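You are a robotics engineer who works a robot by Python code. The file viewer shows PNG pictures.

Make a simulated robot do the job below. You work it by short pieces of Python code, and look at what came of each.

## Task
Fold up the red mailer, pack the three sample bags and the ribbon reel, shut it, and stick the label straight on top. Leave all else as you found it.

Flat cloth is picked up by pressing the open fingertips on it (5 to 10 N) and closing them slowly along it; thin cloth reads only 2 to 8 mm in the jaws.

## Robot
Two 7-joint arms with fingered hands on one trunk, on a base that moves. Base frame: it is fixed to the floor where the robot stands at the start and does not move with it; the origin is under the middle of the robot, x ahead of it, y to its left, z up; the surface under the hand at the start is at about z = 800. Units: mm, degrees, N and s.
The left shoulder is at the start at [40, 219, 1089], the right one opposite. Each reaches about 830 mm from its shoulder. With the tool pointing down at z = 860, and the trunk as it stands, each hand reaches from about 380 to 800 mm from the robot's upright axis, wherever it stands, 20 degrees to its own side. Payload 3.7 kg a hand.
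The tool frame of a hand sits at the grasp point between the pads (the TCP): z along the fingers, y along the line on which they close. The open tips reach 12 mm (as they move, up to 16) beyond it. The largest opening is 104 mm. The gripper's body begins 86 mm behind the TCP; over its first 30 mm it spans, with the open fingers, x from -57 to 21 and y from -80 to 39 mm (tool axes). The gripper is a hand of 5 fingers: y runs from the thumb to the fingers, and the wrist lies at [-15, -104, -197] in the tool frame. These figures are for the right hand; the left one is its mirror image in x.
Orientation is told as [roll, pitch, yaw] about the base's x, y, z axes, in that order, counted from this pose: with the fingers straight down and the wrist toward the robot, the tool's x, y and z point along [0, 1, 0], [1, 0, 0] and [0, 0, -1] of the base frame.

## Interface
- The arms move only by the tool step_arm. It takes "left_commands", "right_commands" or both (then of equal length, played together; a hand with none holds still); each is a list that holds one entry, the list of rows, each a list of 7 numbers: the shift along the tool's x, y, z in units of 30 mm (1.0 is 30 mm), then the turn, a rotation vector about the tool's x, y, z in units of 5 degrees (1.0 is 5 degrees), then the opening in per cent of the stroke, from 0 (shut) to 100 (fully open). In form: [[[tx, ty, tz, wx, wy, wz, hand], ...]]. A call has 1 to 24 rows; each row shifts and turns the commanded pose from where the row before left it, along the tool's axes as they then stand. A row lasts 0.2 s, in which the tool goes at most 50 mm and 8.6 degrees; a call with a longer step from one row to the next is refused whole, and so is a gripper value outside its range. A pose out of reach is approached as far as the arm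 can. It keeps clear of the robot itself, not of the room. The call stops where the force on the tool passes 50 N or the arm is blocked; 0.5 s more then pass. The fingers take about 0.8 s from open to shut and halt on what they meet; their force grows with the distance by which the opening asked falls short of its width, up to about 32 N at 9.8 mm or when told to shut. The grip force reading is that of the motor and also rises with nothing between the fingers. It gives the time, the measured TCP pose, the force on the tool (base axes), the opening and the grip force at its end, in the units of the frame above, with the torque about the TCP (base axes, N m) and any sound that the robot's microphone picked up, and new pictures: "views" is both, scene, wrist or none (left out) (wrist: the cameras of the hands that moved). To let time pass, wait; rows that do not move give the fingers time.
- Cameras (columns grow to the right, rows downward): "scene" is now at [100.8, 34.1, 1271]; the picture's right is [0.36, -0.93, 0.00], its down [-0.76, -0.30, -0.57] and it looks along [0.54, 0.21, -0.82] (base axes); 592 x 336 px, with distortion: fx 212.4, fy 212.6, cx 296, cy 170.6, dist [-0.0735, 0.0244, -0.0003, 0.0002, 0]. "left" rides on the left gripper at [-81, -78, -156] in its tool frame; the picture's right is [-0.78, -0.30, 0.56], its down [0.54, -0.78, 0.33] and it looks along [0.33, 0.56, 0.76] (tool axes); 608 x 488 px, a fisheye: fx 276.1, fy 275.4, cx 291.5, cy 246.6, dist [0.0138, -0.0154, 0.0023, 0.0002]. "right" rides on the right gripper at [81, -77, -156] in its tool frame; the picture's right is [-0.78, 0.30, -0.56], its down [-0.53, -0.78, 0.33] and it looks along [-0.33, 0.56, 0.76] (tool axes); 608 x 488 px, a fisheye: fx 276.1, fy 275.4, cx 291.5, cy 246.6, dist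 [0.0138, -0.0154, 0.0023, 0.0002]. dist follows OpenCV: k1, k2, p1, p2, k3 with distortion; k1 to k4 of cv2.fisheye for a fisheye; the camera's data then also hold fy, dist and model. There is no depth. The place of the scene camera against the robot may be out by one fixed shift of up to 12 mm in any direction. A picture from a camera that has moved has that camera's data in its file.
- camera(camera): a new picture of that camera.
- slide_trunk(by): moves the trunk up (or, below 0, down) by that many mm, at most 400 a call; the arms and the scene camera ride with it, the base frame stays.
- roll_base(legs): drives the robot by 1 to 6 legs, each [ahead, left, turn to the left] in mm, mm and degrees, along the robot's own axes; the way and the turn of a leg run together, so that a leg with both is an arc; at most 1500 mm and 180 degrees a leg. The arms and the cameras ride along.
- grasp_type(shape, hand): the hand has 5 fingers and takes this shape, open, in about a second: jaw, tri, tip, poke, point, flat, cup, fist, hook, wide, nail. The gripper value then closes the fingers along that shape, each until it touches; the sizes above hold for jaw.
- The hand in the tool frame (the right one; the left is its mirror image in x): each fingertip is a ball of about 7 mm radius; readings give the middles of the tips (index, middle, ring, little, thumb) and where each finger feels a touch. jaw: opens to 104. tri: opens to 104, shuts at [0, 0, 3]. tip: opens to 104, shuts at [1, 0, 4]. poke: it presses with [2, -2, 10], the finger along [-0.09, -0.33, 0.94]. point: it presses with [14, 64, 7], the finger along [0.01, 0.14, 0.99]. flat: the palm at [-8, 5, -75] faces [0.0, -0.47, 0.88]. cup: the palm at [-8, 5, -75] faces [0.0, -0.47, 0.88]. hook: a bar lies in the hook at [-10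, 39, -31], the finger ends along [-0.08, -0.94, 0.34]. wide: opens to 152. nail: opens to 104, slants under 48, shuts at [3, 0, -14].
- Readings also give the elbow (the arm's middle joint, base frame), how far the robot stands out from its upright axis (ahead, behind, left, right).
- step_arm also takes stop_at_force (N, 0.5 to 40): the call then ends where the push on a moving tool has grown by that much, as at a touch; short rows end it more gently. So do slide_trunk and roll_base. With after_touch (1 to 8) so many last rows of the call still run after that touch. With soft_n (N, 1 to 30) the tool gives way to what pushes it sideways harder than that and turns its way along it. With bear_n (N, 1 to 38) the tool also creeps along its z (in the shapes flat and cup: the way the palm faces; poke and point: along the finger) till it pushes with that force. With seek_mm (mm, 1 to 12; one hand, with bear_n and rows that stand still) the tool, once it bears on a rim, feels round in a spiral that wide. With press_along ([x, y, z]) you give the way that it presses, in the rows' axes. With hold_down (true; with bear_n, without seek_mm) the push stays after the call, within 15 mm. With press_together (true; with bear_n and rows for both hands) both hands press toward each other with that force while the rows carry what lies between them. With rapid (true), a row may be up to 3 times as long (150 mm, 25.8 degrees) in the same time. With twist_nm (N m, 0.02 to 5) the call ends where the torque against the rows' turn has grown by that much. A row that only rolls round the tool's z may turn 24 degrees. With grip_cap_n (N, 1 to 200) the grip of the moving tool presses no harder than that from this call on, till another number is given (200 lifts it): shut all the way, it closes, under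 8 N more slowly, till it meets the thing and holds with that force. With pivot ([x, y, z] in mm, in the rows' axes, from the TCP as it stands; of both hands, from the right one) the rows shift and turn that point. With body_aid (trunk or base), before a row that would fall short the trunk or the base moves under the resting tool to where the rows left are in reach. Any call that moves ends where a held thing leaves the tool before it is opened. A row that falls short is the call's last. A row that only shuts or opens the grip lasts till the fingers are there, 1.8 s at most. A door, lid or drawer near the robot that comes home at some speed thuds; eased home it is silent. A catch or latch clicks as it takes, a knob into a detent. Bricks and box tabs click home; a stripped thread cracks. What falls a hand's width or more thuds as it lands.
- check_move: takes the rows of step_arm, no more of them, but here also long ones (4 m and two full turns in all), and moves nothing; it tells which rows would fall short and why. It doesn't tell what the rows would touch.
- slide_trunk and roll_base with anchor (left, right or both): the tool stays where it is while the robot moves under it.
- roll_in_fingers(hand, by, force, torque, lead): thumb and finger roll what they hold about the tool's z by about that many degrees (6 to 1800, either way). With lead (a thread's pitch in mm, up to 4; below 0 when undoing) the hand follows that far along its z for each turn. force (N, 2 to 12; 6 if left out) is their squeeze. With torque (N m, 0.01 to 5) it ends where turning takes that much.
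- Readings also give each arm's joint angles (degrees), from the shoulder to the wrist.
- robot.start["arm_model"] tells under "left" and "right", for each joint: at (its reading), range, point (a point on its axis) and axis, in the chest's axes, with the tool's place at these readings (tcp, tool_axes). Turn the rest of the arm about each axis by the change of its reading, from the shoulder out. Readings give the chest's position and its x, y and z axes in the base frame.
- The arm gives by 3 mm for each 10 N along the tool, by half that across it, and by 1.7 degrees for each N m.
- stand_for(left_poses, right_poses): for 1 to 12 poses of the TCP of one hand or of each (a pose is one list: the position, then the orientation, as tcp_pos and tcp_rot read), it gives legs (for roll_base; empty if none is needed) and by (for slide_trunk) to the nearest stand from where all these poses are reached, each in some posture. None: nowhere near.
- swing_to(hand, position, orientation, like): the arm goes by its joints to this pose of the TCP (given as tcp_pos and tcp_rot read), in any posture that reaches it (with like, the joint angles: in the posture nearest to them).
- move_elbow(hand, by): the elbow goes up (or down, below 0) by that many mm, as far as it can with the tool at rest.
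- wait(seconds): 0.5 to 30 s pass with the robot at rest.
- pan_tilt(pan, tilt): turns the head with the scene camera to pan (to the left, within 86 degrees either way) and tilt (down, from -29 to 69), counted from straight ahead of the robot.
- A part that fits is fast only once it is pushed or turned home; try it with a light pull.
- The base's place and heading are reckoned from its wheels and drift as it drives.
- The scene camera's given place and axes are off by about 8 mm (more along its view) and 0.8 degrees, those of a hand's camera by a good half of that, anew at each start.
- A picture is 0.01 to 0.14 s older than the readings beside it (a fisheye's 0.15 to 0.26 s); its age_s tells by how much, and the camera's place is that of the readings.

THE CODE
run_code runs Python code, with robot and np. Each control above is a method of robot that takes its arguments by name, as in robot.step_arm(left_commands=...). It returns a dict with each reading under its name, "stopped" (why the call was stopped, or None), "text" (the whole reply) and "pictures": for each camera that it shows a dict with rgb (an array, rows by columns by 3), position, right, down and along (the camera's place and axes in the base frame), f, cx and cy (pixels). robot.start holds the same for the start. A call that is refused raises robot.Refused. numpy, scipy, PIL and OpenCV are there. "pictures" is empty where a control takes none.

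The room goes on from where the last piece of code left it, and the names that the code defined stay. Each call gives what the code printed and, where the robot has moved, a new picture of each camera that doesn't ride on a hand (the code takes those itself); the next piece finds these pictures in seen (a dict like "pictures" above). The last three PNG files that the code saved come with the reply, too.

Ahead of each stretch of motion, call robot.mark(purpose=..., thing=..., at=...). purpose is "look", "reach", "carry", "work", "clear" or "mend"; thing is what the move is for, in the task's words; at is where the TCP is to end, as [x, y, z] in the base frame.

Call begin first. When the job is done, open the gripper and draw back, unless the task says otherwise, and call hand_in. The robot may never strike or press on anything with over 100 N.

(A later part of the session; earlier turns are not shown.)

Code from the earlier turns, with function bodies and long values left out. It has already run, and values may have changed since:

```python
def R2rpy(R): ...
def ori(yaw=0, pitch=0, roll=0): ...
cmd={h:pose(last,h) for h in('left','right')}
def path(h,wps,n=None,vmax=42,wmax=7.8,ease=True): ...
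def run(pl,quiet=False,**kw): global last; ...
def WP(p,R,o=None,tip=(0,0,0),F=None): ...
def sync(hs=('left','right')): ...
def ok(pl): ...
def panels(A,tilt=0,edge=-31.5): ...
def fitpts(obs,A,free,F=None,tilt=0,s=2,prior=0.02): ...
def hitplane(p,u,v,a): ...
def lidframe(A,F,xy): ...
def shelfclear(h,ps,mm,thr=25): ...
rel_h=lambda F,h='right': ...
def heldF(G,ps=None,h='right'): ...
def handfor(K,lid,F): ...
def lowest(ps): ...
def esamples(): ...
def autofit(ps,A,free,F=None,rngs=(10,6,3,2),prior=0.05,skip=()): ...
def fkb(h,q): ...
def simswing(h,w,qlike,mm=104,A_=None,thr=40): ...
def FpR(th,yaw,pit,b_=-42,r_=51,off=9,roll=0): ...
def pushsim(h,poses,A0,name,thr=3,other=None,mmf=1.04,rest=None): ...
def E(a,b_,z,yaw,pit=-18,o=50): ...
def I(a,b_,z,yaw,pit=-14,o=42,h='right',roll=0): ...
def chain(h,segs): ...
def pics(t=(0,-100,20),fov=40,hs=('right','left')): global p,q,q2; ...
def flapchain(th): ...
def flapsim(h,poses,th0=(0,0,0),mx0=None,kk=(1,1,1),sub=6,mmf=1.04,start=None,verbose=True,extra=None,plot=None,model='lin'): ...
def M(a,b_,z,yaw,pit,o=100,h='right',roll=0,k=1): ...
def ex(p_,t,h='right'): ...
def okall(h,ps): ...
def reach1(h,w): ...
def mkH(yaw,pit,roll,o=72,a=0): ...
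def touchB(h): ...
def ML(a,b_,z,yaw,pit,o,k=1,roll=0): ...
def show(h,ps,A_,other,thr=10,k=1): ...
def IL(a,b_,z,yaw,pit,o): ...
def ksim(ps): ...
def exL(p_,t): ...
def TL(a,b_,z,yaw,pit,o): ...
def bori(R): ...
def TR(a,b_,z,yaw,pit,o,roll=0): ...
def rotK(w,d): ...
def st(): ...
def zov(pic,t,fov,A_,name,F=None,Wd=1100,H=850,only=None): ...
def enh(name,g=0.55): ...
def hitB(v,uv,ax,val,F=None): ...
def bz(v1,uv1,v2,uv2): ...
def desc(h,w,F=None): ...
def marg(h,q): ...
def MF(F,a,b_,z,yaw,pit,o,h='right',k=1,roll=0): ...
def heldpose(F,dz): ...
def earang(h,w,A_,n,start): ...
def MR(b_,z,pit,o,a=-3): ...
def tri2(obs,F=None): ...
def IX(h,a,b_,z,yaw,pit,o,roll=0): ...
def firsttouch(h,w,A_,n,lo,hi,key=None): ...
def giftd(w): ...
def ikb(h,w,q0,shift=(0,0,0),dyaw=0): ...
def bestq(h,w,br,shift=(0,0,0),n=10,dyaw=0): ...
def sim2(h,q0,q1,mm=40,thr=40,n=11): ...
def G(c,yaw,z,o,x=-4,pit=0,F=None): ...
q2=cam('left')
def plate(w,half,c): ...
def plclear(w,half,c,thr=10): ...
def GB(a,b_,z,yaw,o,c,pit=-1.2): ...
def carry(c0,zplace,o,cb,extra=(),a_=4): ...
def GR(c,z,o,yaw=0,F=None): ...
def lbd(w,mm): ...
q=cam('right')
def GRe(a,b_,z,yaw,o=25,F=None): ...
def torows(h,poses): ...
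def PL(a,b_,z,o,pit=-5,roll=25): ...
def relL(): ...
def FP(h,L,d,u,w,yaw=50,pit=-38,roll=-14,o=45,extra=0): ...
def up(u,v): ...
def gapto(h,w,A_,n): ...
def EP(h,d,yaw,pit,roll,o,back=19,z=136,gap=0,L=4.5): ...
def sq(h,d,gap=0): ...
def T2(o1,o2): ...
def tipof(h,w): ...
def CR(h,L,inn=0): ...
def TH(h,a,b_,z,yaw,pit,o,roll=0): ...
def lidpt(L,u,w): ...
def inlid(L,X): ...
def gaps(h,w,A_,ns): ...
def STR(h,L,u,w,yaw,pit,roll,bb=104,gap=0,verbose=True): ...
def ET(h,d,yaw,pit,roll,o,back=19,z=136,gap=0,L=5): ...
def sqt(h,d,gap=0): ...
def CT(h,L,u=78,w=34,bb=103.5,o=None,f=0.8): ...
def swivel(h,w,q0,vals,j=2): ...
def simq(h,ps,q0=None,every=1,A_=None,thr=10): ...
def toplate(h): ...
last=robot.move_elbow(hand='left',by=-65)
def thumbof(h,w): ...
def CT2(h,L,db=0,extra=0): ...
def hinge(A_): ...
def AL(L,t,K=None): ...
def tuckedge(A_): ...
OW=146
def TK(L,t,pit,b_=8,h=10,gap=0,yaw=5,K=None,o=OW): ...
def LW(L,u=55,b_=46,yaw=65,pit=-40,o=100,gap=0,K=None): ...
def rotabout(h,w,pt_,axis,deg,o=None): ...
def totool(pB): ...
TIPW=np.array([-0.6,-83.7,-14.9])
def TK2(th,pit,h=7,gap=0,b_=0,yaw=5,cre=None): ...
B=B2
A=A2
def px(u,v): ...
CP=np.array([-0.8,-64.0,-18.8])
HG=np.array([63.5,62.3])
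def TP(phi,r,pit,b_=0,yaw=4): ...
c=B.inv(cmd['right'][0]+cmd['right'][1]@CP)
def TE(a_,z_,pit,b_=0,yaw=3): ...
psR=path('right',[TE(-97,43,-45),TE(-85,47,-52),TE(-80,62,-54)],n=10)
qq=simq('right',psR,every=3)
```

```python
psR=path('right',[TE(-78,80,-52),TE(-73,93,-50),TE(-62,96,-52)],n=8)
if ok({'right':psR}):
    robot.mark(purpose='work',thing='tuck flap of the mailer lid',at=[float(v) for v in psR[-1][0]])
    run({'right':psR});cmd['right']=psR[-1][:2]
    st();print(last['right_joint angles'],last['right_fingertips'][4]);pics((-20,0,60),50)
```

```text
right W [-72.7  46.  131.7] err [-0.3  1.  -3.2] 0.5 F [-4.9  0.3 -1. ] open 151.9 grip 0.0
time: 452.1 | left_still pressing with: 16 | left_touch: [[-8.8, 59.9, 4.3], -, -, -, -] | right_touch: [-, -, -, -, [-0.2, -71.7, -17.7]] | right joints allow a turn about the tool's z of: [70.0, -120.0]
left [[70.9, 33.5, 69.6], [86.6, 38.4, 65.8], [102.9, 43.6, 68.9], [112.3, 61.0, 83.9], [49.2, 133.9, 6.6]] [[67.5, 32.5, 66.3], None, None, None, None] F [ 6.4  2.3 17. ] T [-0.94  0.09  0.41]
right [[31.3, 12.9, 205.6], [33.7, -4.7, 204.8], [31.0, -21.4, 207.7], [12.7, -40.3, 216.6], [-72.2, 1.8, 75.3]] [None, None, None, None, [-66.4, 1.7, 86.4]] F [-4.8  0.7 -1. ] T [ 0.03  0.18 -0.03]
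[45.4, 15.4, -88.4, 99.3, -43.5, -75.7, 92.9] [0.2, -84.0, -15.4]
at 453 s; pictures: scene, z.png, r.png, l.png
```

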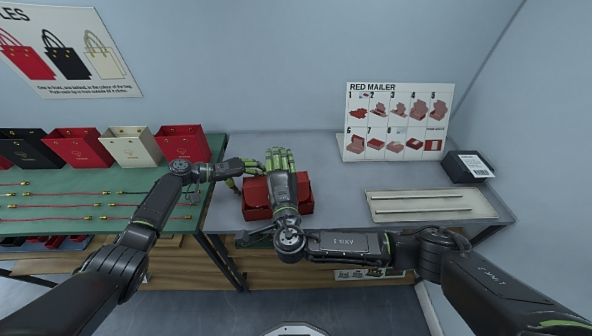

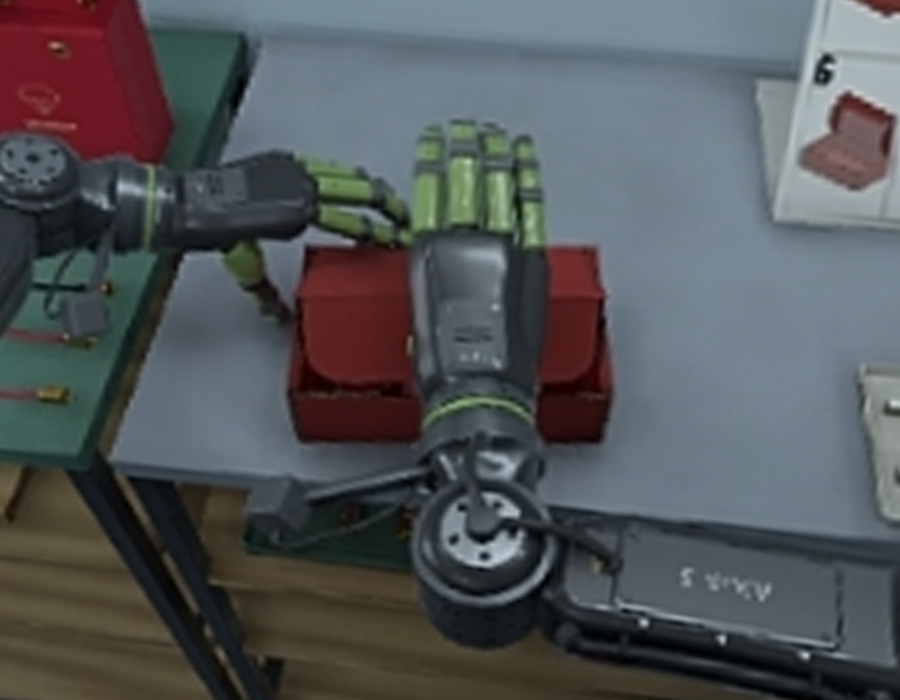

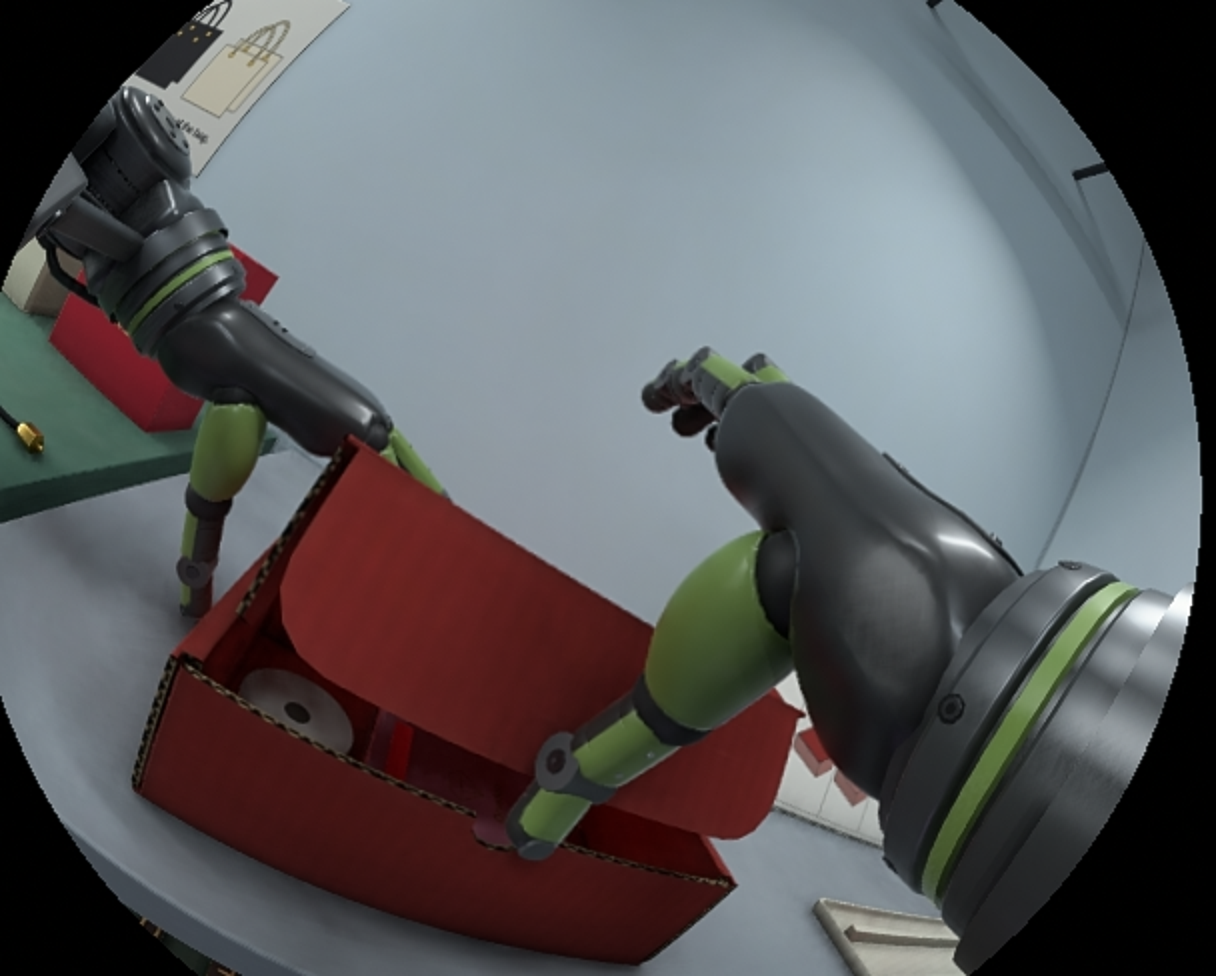

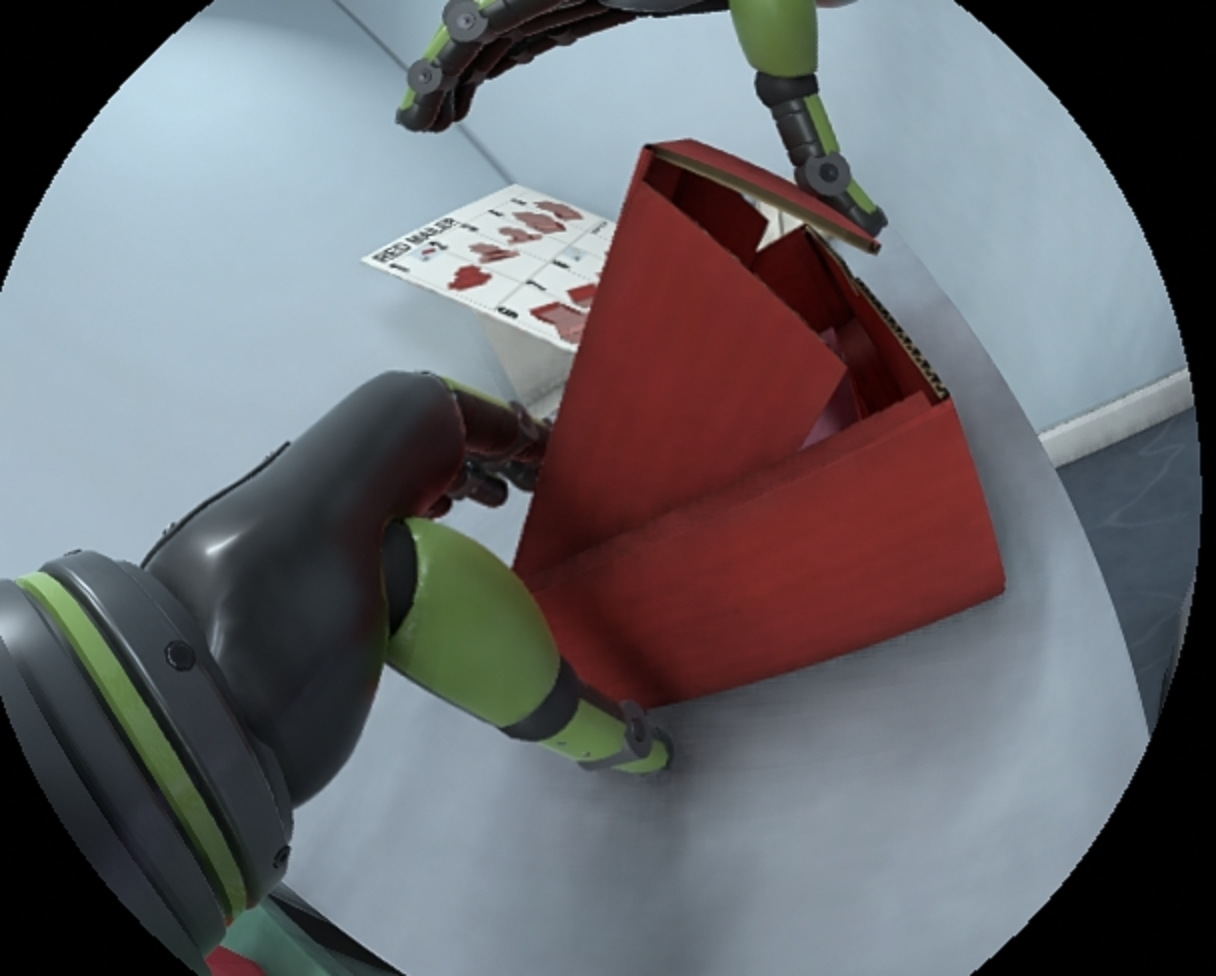

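```python
obs=[(q,'lid',(259,97.5),348,437),(q,'lid',(259,-97.5),803,713),(q,'oL',(-67.5,171.5),172,656),(q,'oL',(-67.5,108.5),133,789),(q,'oR',(-67.5,-108.5),638,965),(q,'oR',(-67.5,-171.5),736,886),(q,'tuck',(316,-74),722,838),
(q2,'dL',(233,152),847,370),(q2,'lid',(259,97.5),645,146),(q2,'oL',(-67.5,108.5),1004,591),(q2,'oL',(-67.5,171.5),950,400),(q2,'oR',(-67.5,-171.5),808,224),(q2,'tuck',(316,74),878,248),(q2,'lid',(259,-97.5),690,139)]
A2,B2,_=fitpts(obs,dict(A,lid=55,tuck=95),['a','b','yaw','lid','K','tuck'],s=2,prior=0.002)
B=B2;A=A2
P=panels(A)[0];print(np.round(P['lid'],1),np.round(tuckedge(A),1),np.round(P['F'],1));st()
print(T2((348,437),(645,146)),T2((172,656),(950,400)),T2((736,886),(808,224)),T2((474,814),(858,280)))
v=zov(q2,(-40,0,90),60,A,'l.png',only=['F','K','lid','tuck','dL','oL'])
v=zov(q,(-50,0,80),80,A,'r.png',only=['F','K','lid','tuck','dL','oL','oR'])
```

```text
{'a': -56.3, 'b': 42.6, 'yaw': 6.4, 'lid': 53.8, 'K': 91.4, 'tuck': 91.8} res [3.  2.6 1.3 0.6 1.6 0.6 3.9 0.4 2.1 1.1 4.6 0.9 1.  0.6]
[[ 65.  -97.5  62.2]
 [-41.4 -97.5 136. ]
 [-41.4  97.5 136. ]
 [ 65.   97.5  62.2]] [-72.5   0.   88.2] [[ -66.5 -105.    -0.8]
 [ -68.8 -105.    62.2]
 [ -68.8  105.    62.2]
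 [ -66.5  105.    -0.8]]
left [[63.8, 32.2, 69.6], [79.5, 36.8, 65.8], [96.0, 41.6, 68.9], [105.7, 58.8, 83.9], [44.4, 133.1, 6.6]] [[60.3, 31.3, 66.3], None, None, None, None] F [ 6.4  2.2 17. ] T [-0.94  0.11  0.41]
right [[23.7, 12.6, 205.6], [25.7, -5.1, 204.8], [22.6, -21.7, 207.7], [3.8, -40.2, 216.6], [-80.1, 4.0, 75.3]] [None, None, None, None, [-74.3, 3.7, 86.4]] F [-4.8  0.8 -1. ] T [ 0.04  0.18 -0.03]
(array([-42.3,  97. , 135.4]), array([1.1, 1.1])) (array([-68.5, 108.3,  63.7]), array([0.7, 0.7])) (array([ -68.5, -107.2,   62.7]), array([0.3, 0.3])) (array([-68.4,  12.7,  62.4]), array([0., 0.]))
at 453 s; pictures: l.png, r.png
```

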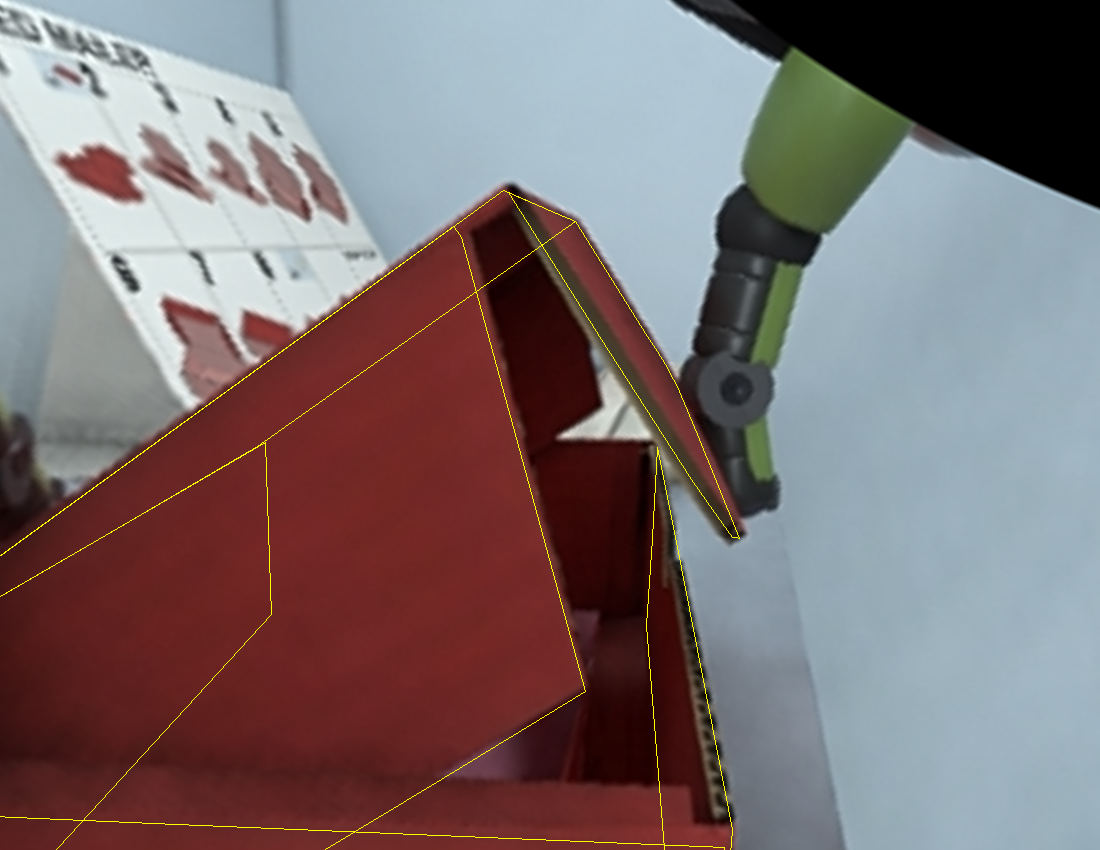

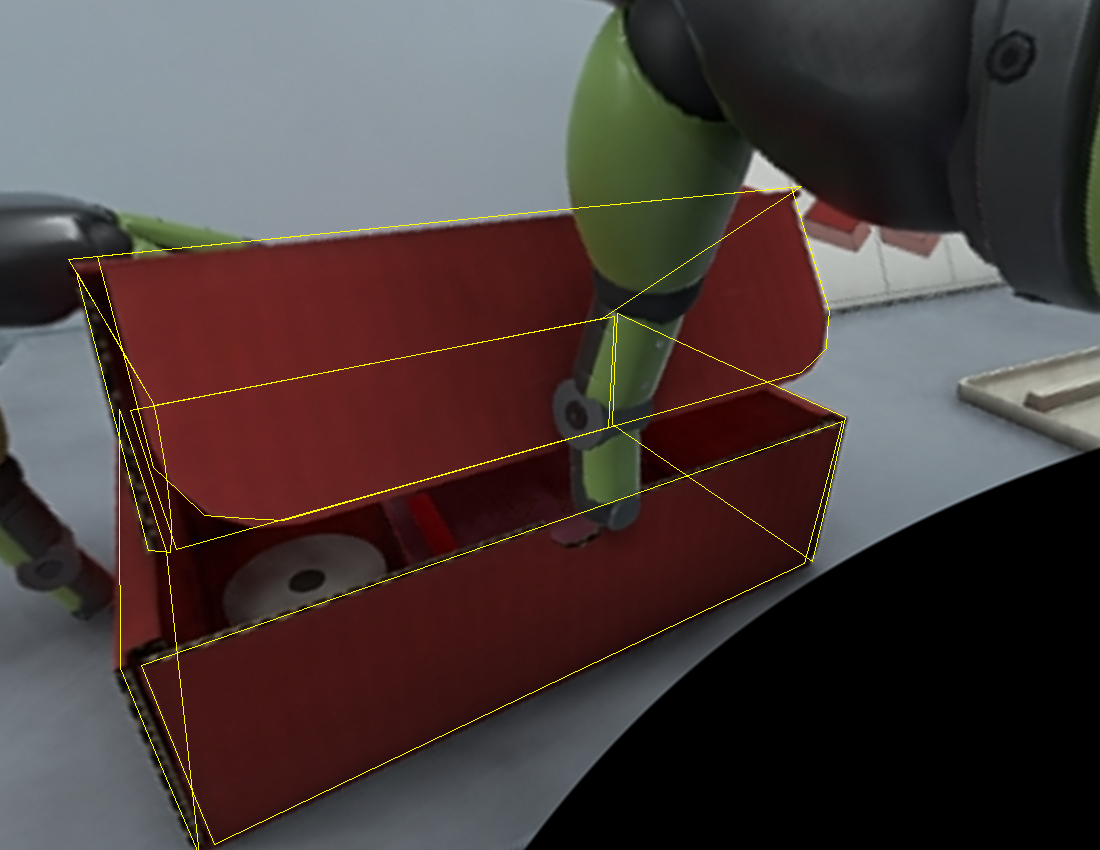

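```python
def TT(a_,z_,pit,b_=0,yaw=2): return WP([a_,b_,z_],ori(yaw,pit,0),OW,TIPW,B)
print(B.inv(cmd['right'][0]+cmd['right'][1]@TIPW))
psR=path('right',[TT(-94,88,-52,2),TT(-110,108,-52,1),TT(-113,134,-51),TT(-101,149,-47)],n=11)
if ok({'right':psR}):
    robot.mark(purpose='reach',thing='tuck flap of the mailer lid',at=[float(v) for v in psR[-1][0]])
    run({'right':psR})
    st();print(last['right_joint angles'],last['right_fingertips'][4]);pics((-20,0,60),50)
```

```text
[-78.9738733    1.82883509  78.0751084 ]
right W [-87.2  43.1 197.2] err [ 2.3  1.3 -2.9] 0.5 F [-0.2  0.6  0.4] open 151.6 grip 0.1
time: 458.8 | left_still pressing with: 16 | left_touch: [[-8.0, 59.3, 4.4], -, -, -, -] | right joints allow a turn about the tool's z of: [70.0, -120.0]
left [[61.6, 32.6, 68.4], [78.0, 36.7, 65.7], [94.5, 41.3, 68.8], [104.4, 58.4, 83.9], [43.7, 133.3, 6.5]] [[59.4, 32.0, 65.8], None, None, None, None] F [ 2.9  1.7 16. ] T [-0.94  0.    0.19]
right [[14.3, 11.6, 268.0], [16.4, -6.1, 266.9], [13.7, -22.7, 270.0], [-4.2, -41.4, 280.3], [-97.2, 1.9, 146.2]] [] F [-0.2  0.7  0.4] T [-0.01  0.01  0.04]
[50.1, 16.6, -83.2, 112.2, -30.7, -82.0, 80.8] [-0.1, -82.6, -14.5]
at 460 s; pictures: scene, z.png, r.png, l.png
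```

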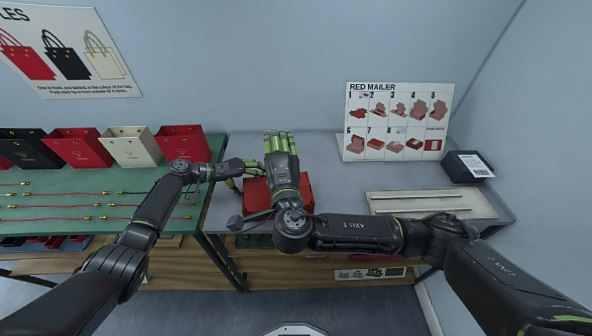

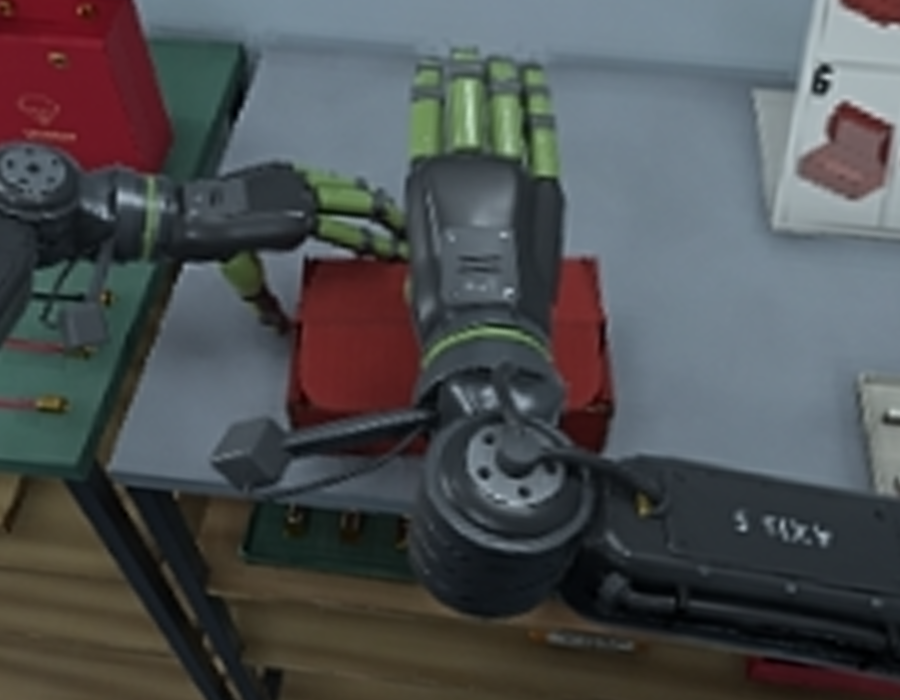

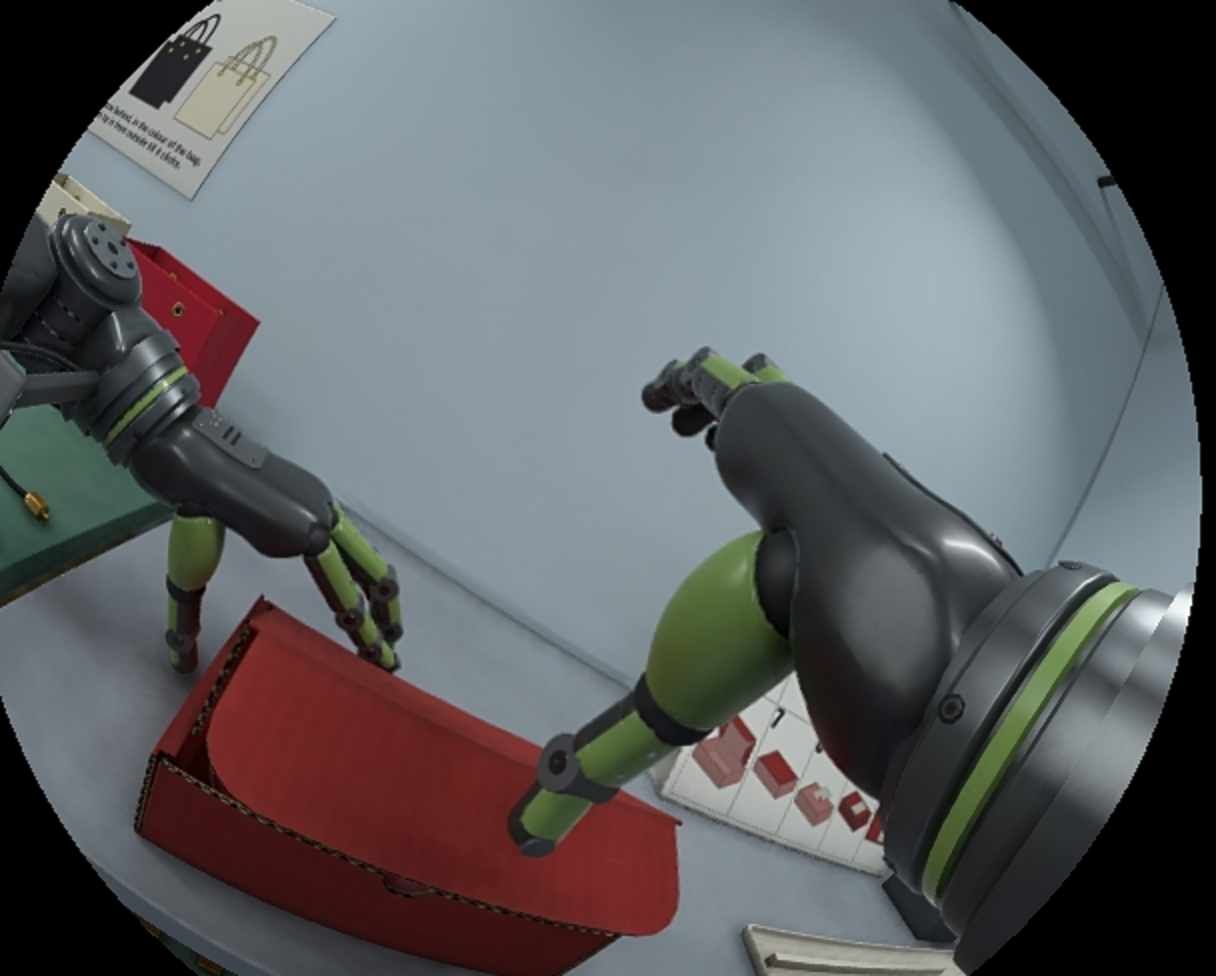

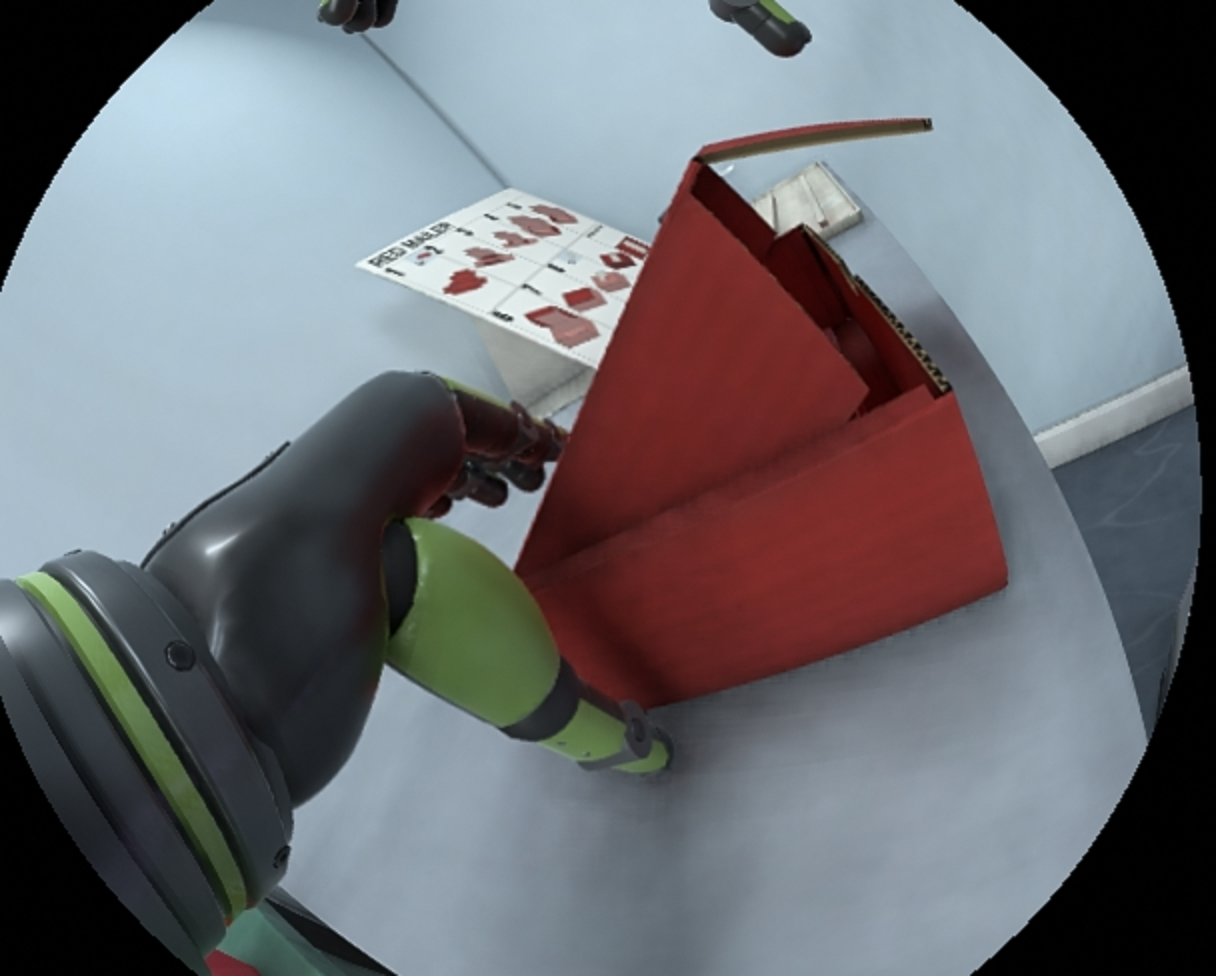

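```python
obs=[(q,'lid',(259,97.5),250,620),(q,'lid',(259,-97.5),682,824),(q,'oL',(-67.5,171.5),152,755),(q,'oL',(-67.5,108.5),136,830),(q,'oL',(67.5,171.5),262,596),(q,'tuck',(316,-74),652,937),
(q2,'dL',(233,152),870,386),(q2,'lid',(259,97.5),698,158),(q2,'oL',(-67.5,108.5),1008,585),(q2,'oL',(-67.5,171.5),953,393),(q2,'oR',(-67.5,-171.5),806,224),(q2,'tuck',(316,74),929,124)]
A2,B2,_=fitpts(obs,dict(A,tuck=45),['a','b','yaw','lid','K','tuck'],s=2,prior=0.002)
B=B2;A=A2
P=panels(A)[0];print(np.round(P['lid'],1),np.round(tuckedge(A),1));st()
print(T2((250,620),(698,158)),T2((152,755),(953,393)),T2((530,838),(788,36)))
v=zov(q2,(-50,0,110),60,A,'l.png',only=['F','K','lid','tuck','dL','oL'])
```

```text
{'a': -60.0, 'b': 41.8, 'yaw': 6.6, 'lid': 57.4, 'K': 91.9, 'tuck': 52.4} res [0.9 2.2 2.3 2.1 1.1 1.9 1.5 2.7 0.7 3.  1.4 1. ]
[[ 64.4 -97.5  62.2]
 [-46.9 -97.5 128.3]
 [-46.9  97.5 128.3]
 [ 64.4  97.5  62.2]] [-99.9   0.  107.2]
left [[65.4, 32.8, 68.4], [81.8, 36.8, 65.7], [98.3, 41.4, 68.8], [108.3, 58.5, 83.9], [47.8, 133.5, 6.5]] [[63.2, 32.2, 65.8], None, None, None, None] F [ 2.9  1.7 16. ] T [-0.94  0.    0.19]
right [[18.1, 11.9, 268.0], [20.1, -5.7, 266.9], [17.4, -22.3, 270.0], [-0.6, -41.0, 280.3], [-93.5, 2.6, 146.2]] [] F [-0.2  0.7  0.4] T [-0.01  0.01  0.04]
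(array([-47.3,  97.7, 128. ]), array([0.8, 0.8])) (array([-68.1, 109.5,  64. ]), array([0.4, 0.4])) (array([-98.7,   2.6, 144.6]), array([1.2, 1.2]))
at 460 s; pictures: l.png
```

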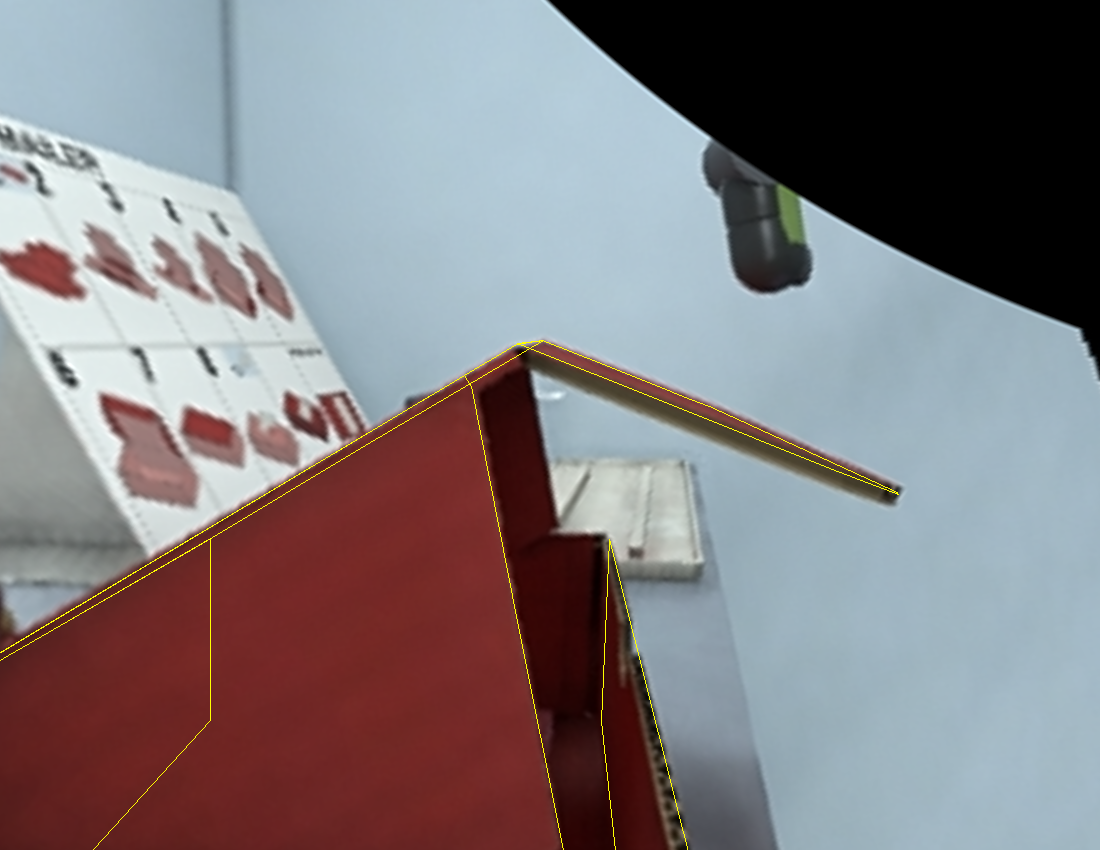

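```python
sync(('right',))
TIPW=np.array([-0.1,-83.2,-14.8])
psR=path('right',[TT(-94,121,-47),TT(-91,111,-49),TT(-85.3,104.4,-52),TT(-73,95,-57),TT(-60.5,89.5,-62)],n=12)
qq=simq('right',psR,every=4);simq('right',[TT(-63,66,-70)],qq)
if ok({'right':psR+[TT(-62,78,-66),TT(-63,66,-70)]}):
    robot.mark(purpose='work',thing='tuck flap of the mailer lid',at=[float(v) for v in psR[-1][0]])
    run({'right':psR});cmd['right']=psR[-1][:2]
    st();print(last['right_joint angles'],last['right_fingertips'][4]);pics((-20,0,60),50)
```

```text
idx [ 20.  11. 262.] mid [ 19.  -6. 260.] thb [-93.   4. 141.] ori [  0. -47.   2.] o 146 | [ 50.  17. -84. 111. -31. -81.  81.] | 
  idx [ 19.  10. 235.] mid [ 18.  -7. 233.] thb [-88.   2. 108.] ori [ -0. -50.   2.] o 146 | [ 47.  17. -87. 107. -39. -78.  87.] | 
  idx [ 19.   9. 234.] mid [ 19.  -7. 232.] thb [-71.   2.  94.] ori [  0. -58.   2.] o 146 | [ 46.  17. -89. 101. -49. -76.  95.] | 
  idx [ 19.   9. 236.] mid [ 19.  -8. 234.] thb [-60.   2.  90.] ori [  0. -62.   2.] o 146 | [ 46.  16. -91.  97. -55. -76.  99.] | 
  idx [ -4.   8. 222.] mid [ -4.  -9. 220.] thb [-62.   2.  66.] ori [  0. -70.   2.] o 146 | [ 43.  15. -95.  90. -67. -80. 108.] | 
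right W [-72.4  41.3 155.1] err [-3.9 -1.4 -0.9] 1.3 F [-8.1 -1.4  2.1] open 152.2 grip 0.1
time: 465.0 | left_still pressing with: 16 | left_touch: [[-6.1, 58.8, 5.2], -, -, -, -] | right_touch: [-, -, -, -, [-0.7, -84.9, -10.7]] | right joints allow a turn about the tool's z of: [80.0, -130.0]
left [[64.7, 30.5, 68.6], [80.5, 34.1, 65.1], [97.0, 38.7, 68.3], [106.9, 55.7, 83.5], [46.6, 131.1, 6.3]] [[63.7, 29.9, 64.2], None, None, None, None] F [ 3.7  1.6 15.7] T [-0.84 -0.01  0.23]
right [[15.1, 8.1, 234.4], [17.4, -9.5, 233.7], [14.0, -26.2, 236.0], [-5.7, -44.9, 241.8], [-67.4, -0.6, 90.1]] [None, None, None, None, [-63.3, -1.4, 86.3]] F [-8.2 -0.4  2.1] T [-0.01  0.61 -0.01]
[44.9, 16.6, -89.5, 98.9, -54.0, -75.6, 97.3] [0.2, -83.6, -16.1]
at 466 s; pictures: scene, z.png, r.png, l.png
```

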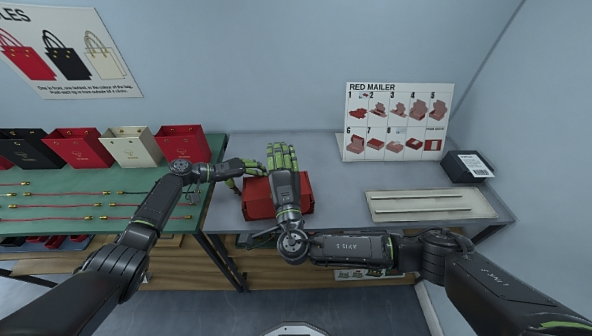

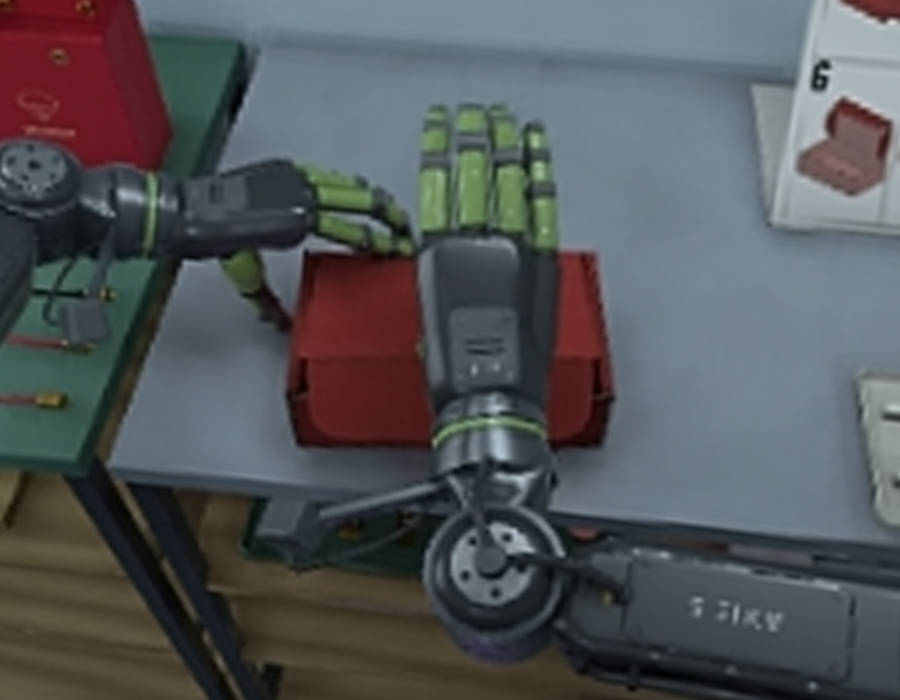

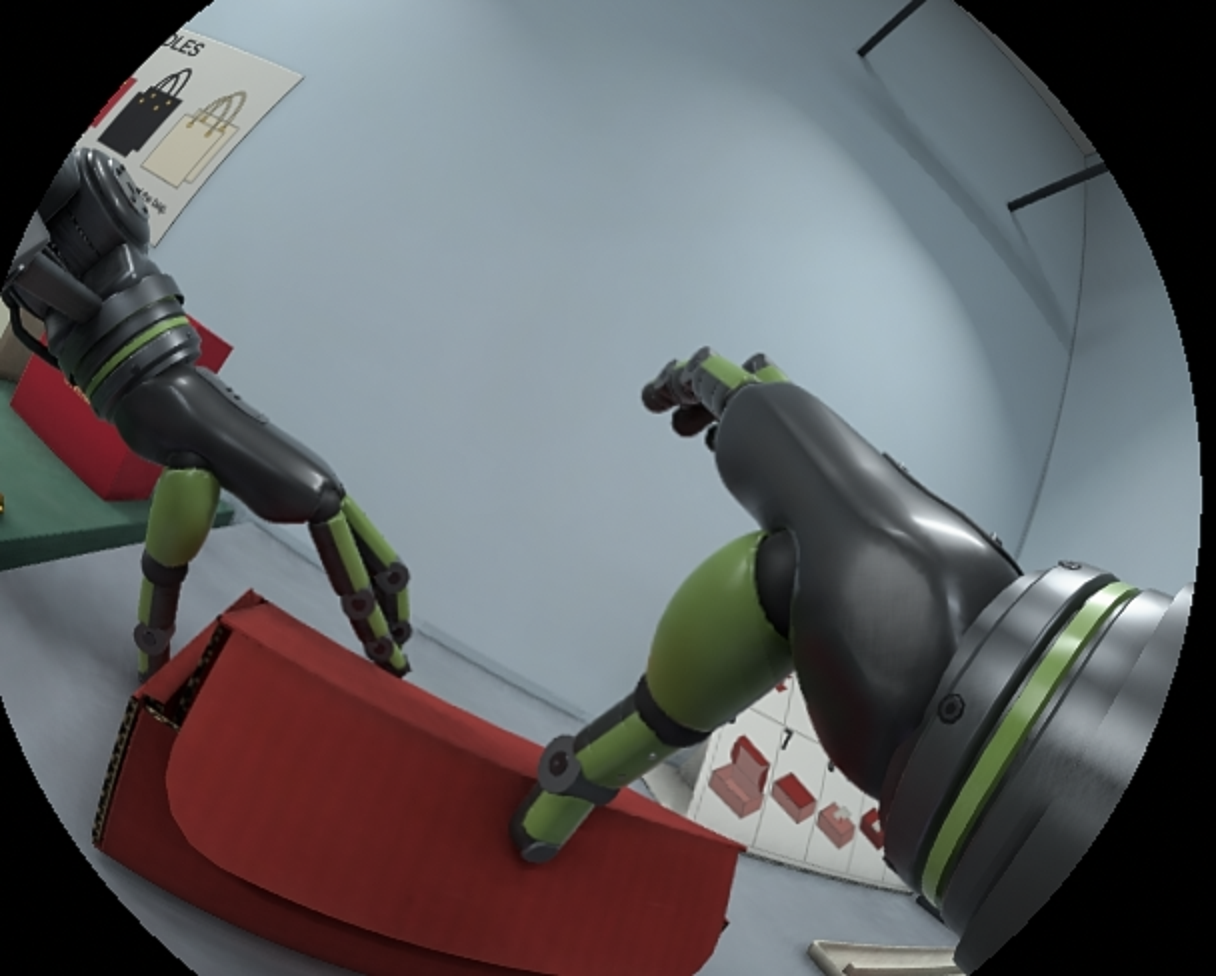

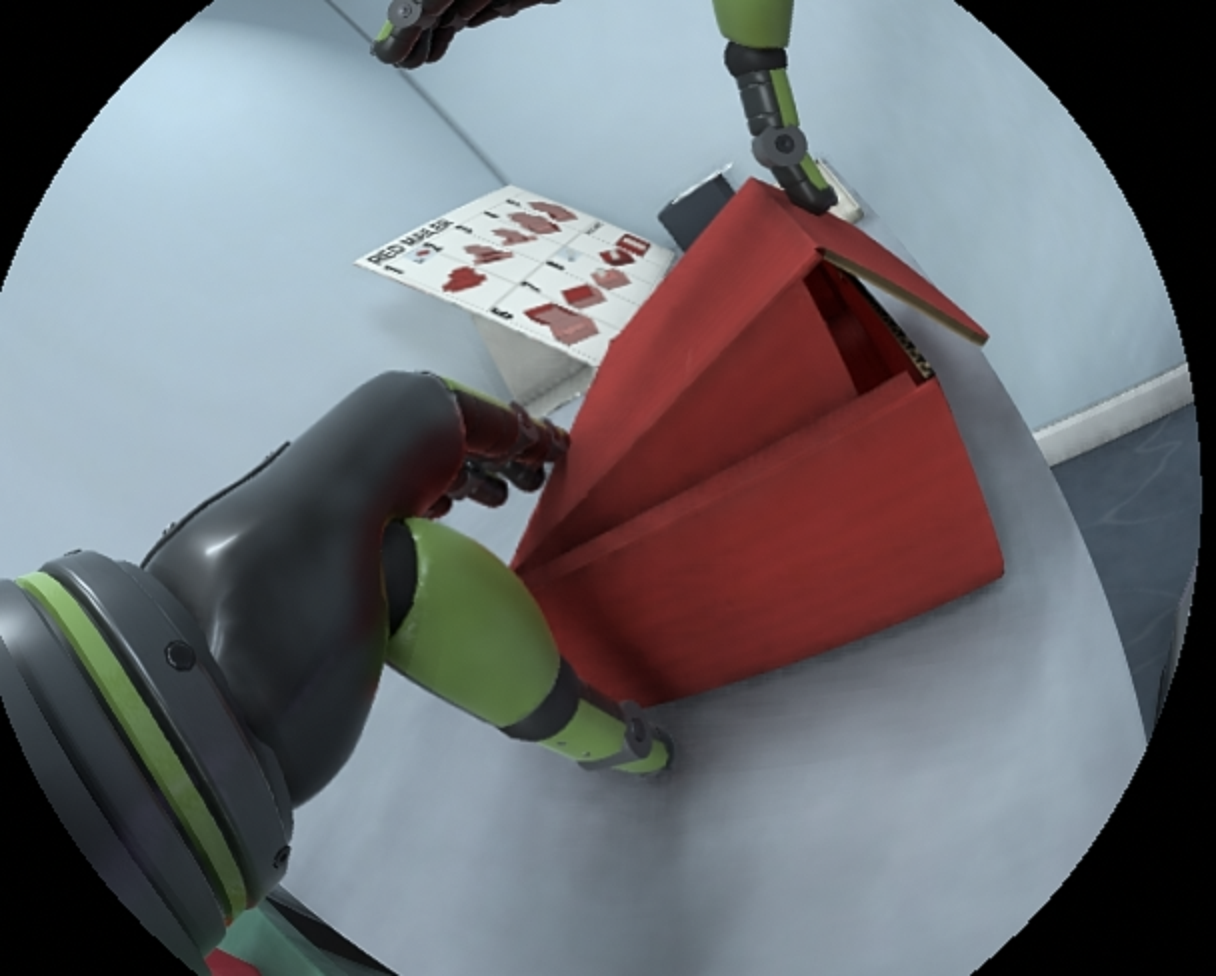

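```python
import inspect
print(A)
st()
pics((-60,0,70),40)
```

```text
{'K': 91.91229210128513, 'lid': 57.37845414369772, 'F': 87.87449254041239, 'dR': 88.24833673131695, 'eKR': 90, 'eFR': 90, 'oR': 90, 'sR': 90, 'iR': 90, 'oL': 90, 'eFL': 90, 'dL': 87.83880026476976, 'eKL': 90, 'sL': 90, 'iL': 90, 'tuck': 52.41285458304187}
left [[64.7, 30.5, 68.6], [80.5, 34.1, 65.1], [97.0, 38.7, 68.3], [106.9, 55.7, 83.5], [46.6, 131.1, 6.3]] [[63.7, 29.9, 64.2], None, None, None, None] F [ 3.7  1.6 15.7] T [-0.84 -0.01  0.23]
right [[15.1, 8.1, 234.4], [17.4, -9.5, 233.7], [14.0, -26.2, 236.0], [-5.7, -44.9, 241.8], [-67.4, -0.6, 90.1]] [None, None, None, None, [-63.3, -1.4, 86.3]] F [-8.2 -0.4  2.1] T [-0.01  0.61 -0.01]
at 470 s; pictures: z.png, r.png, l.png
```

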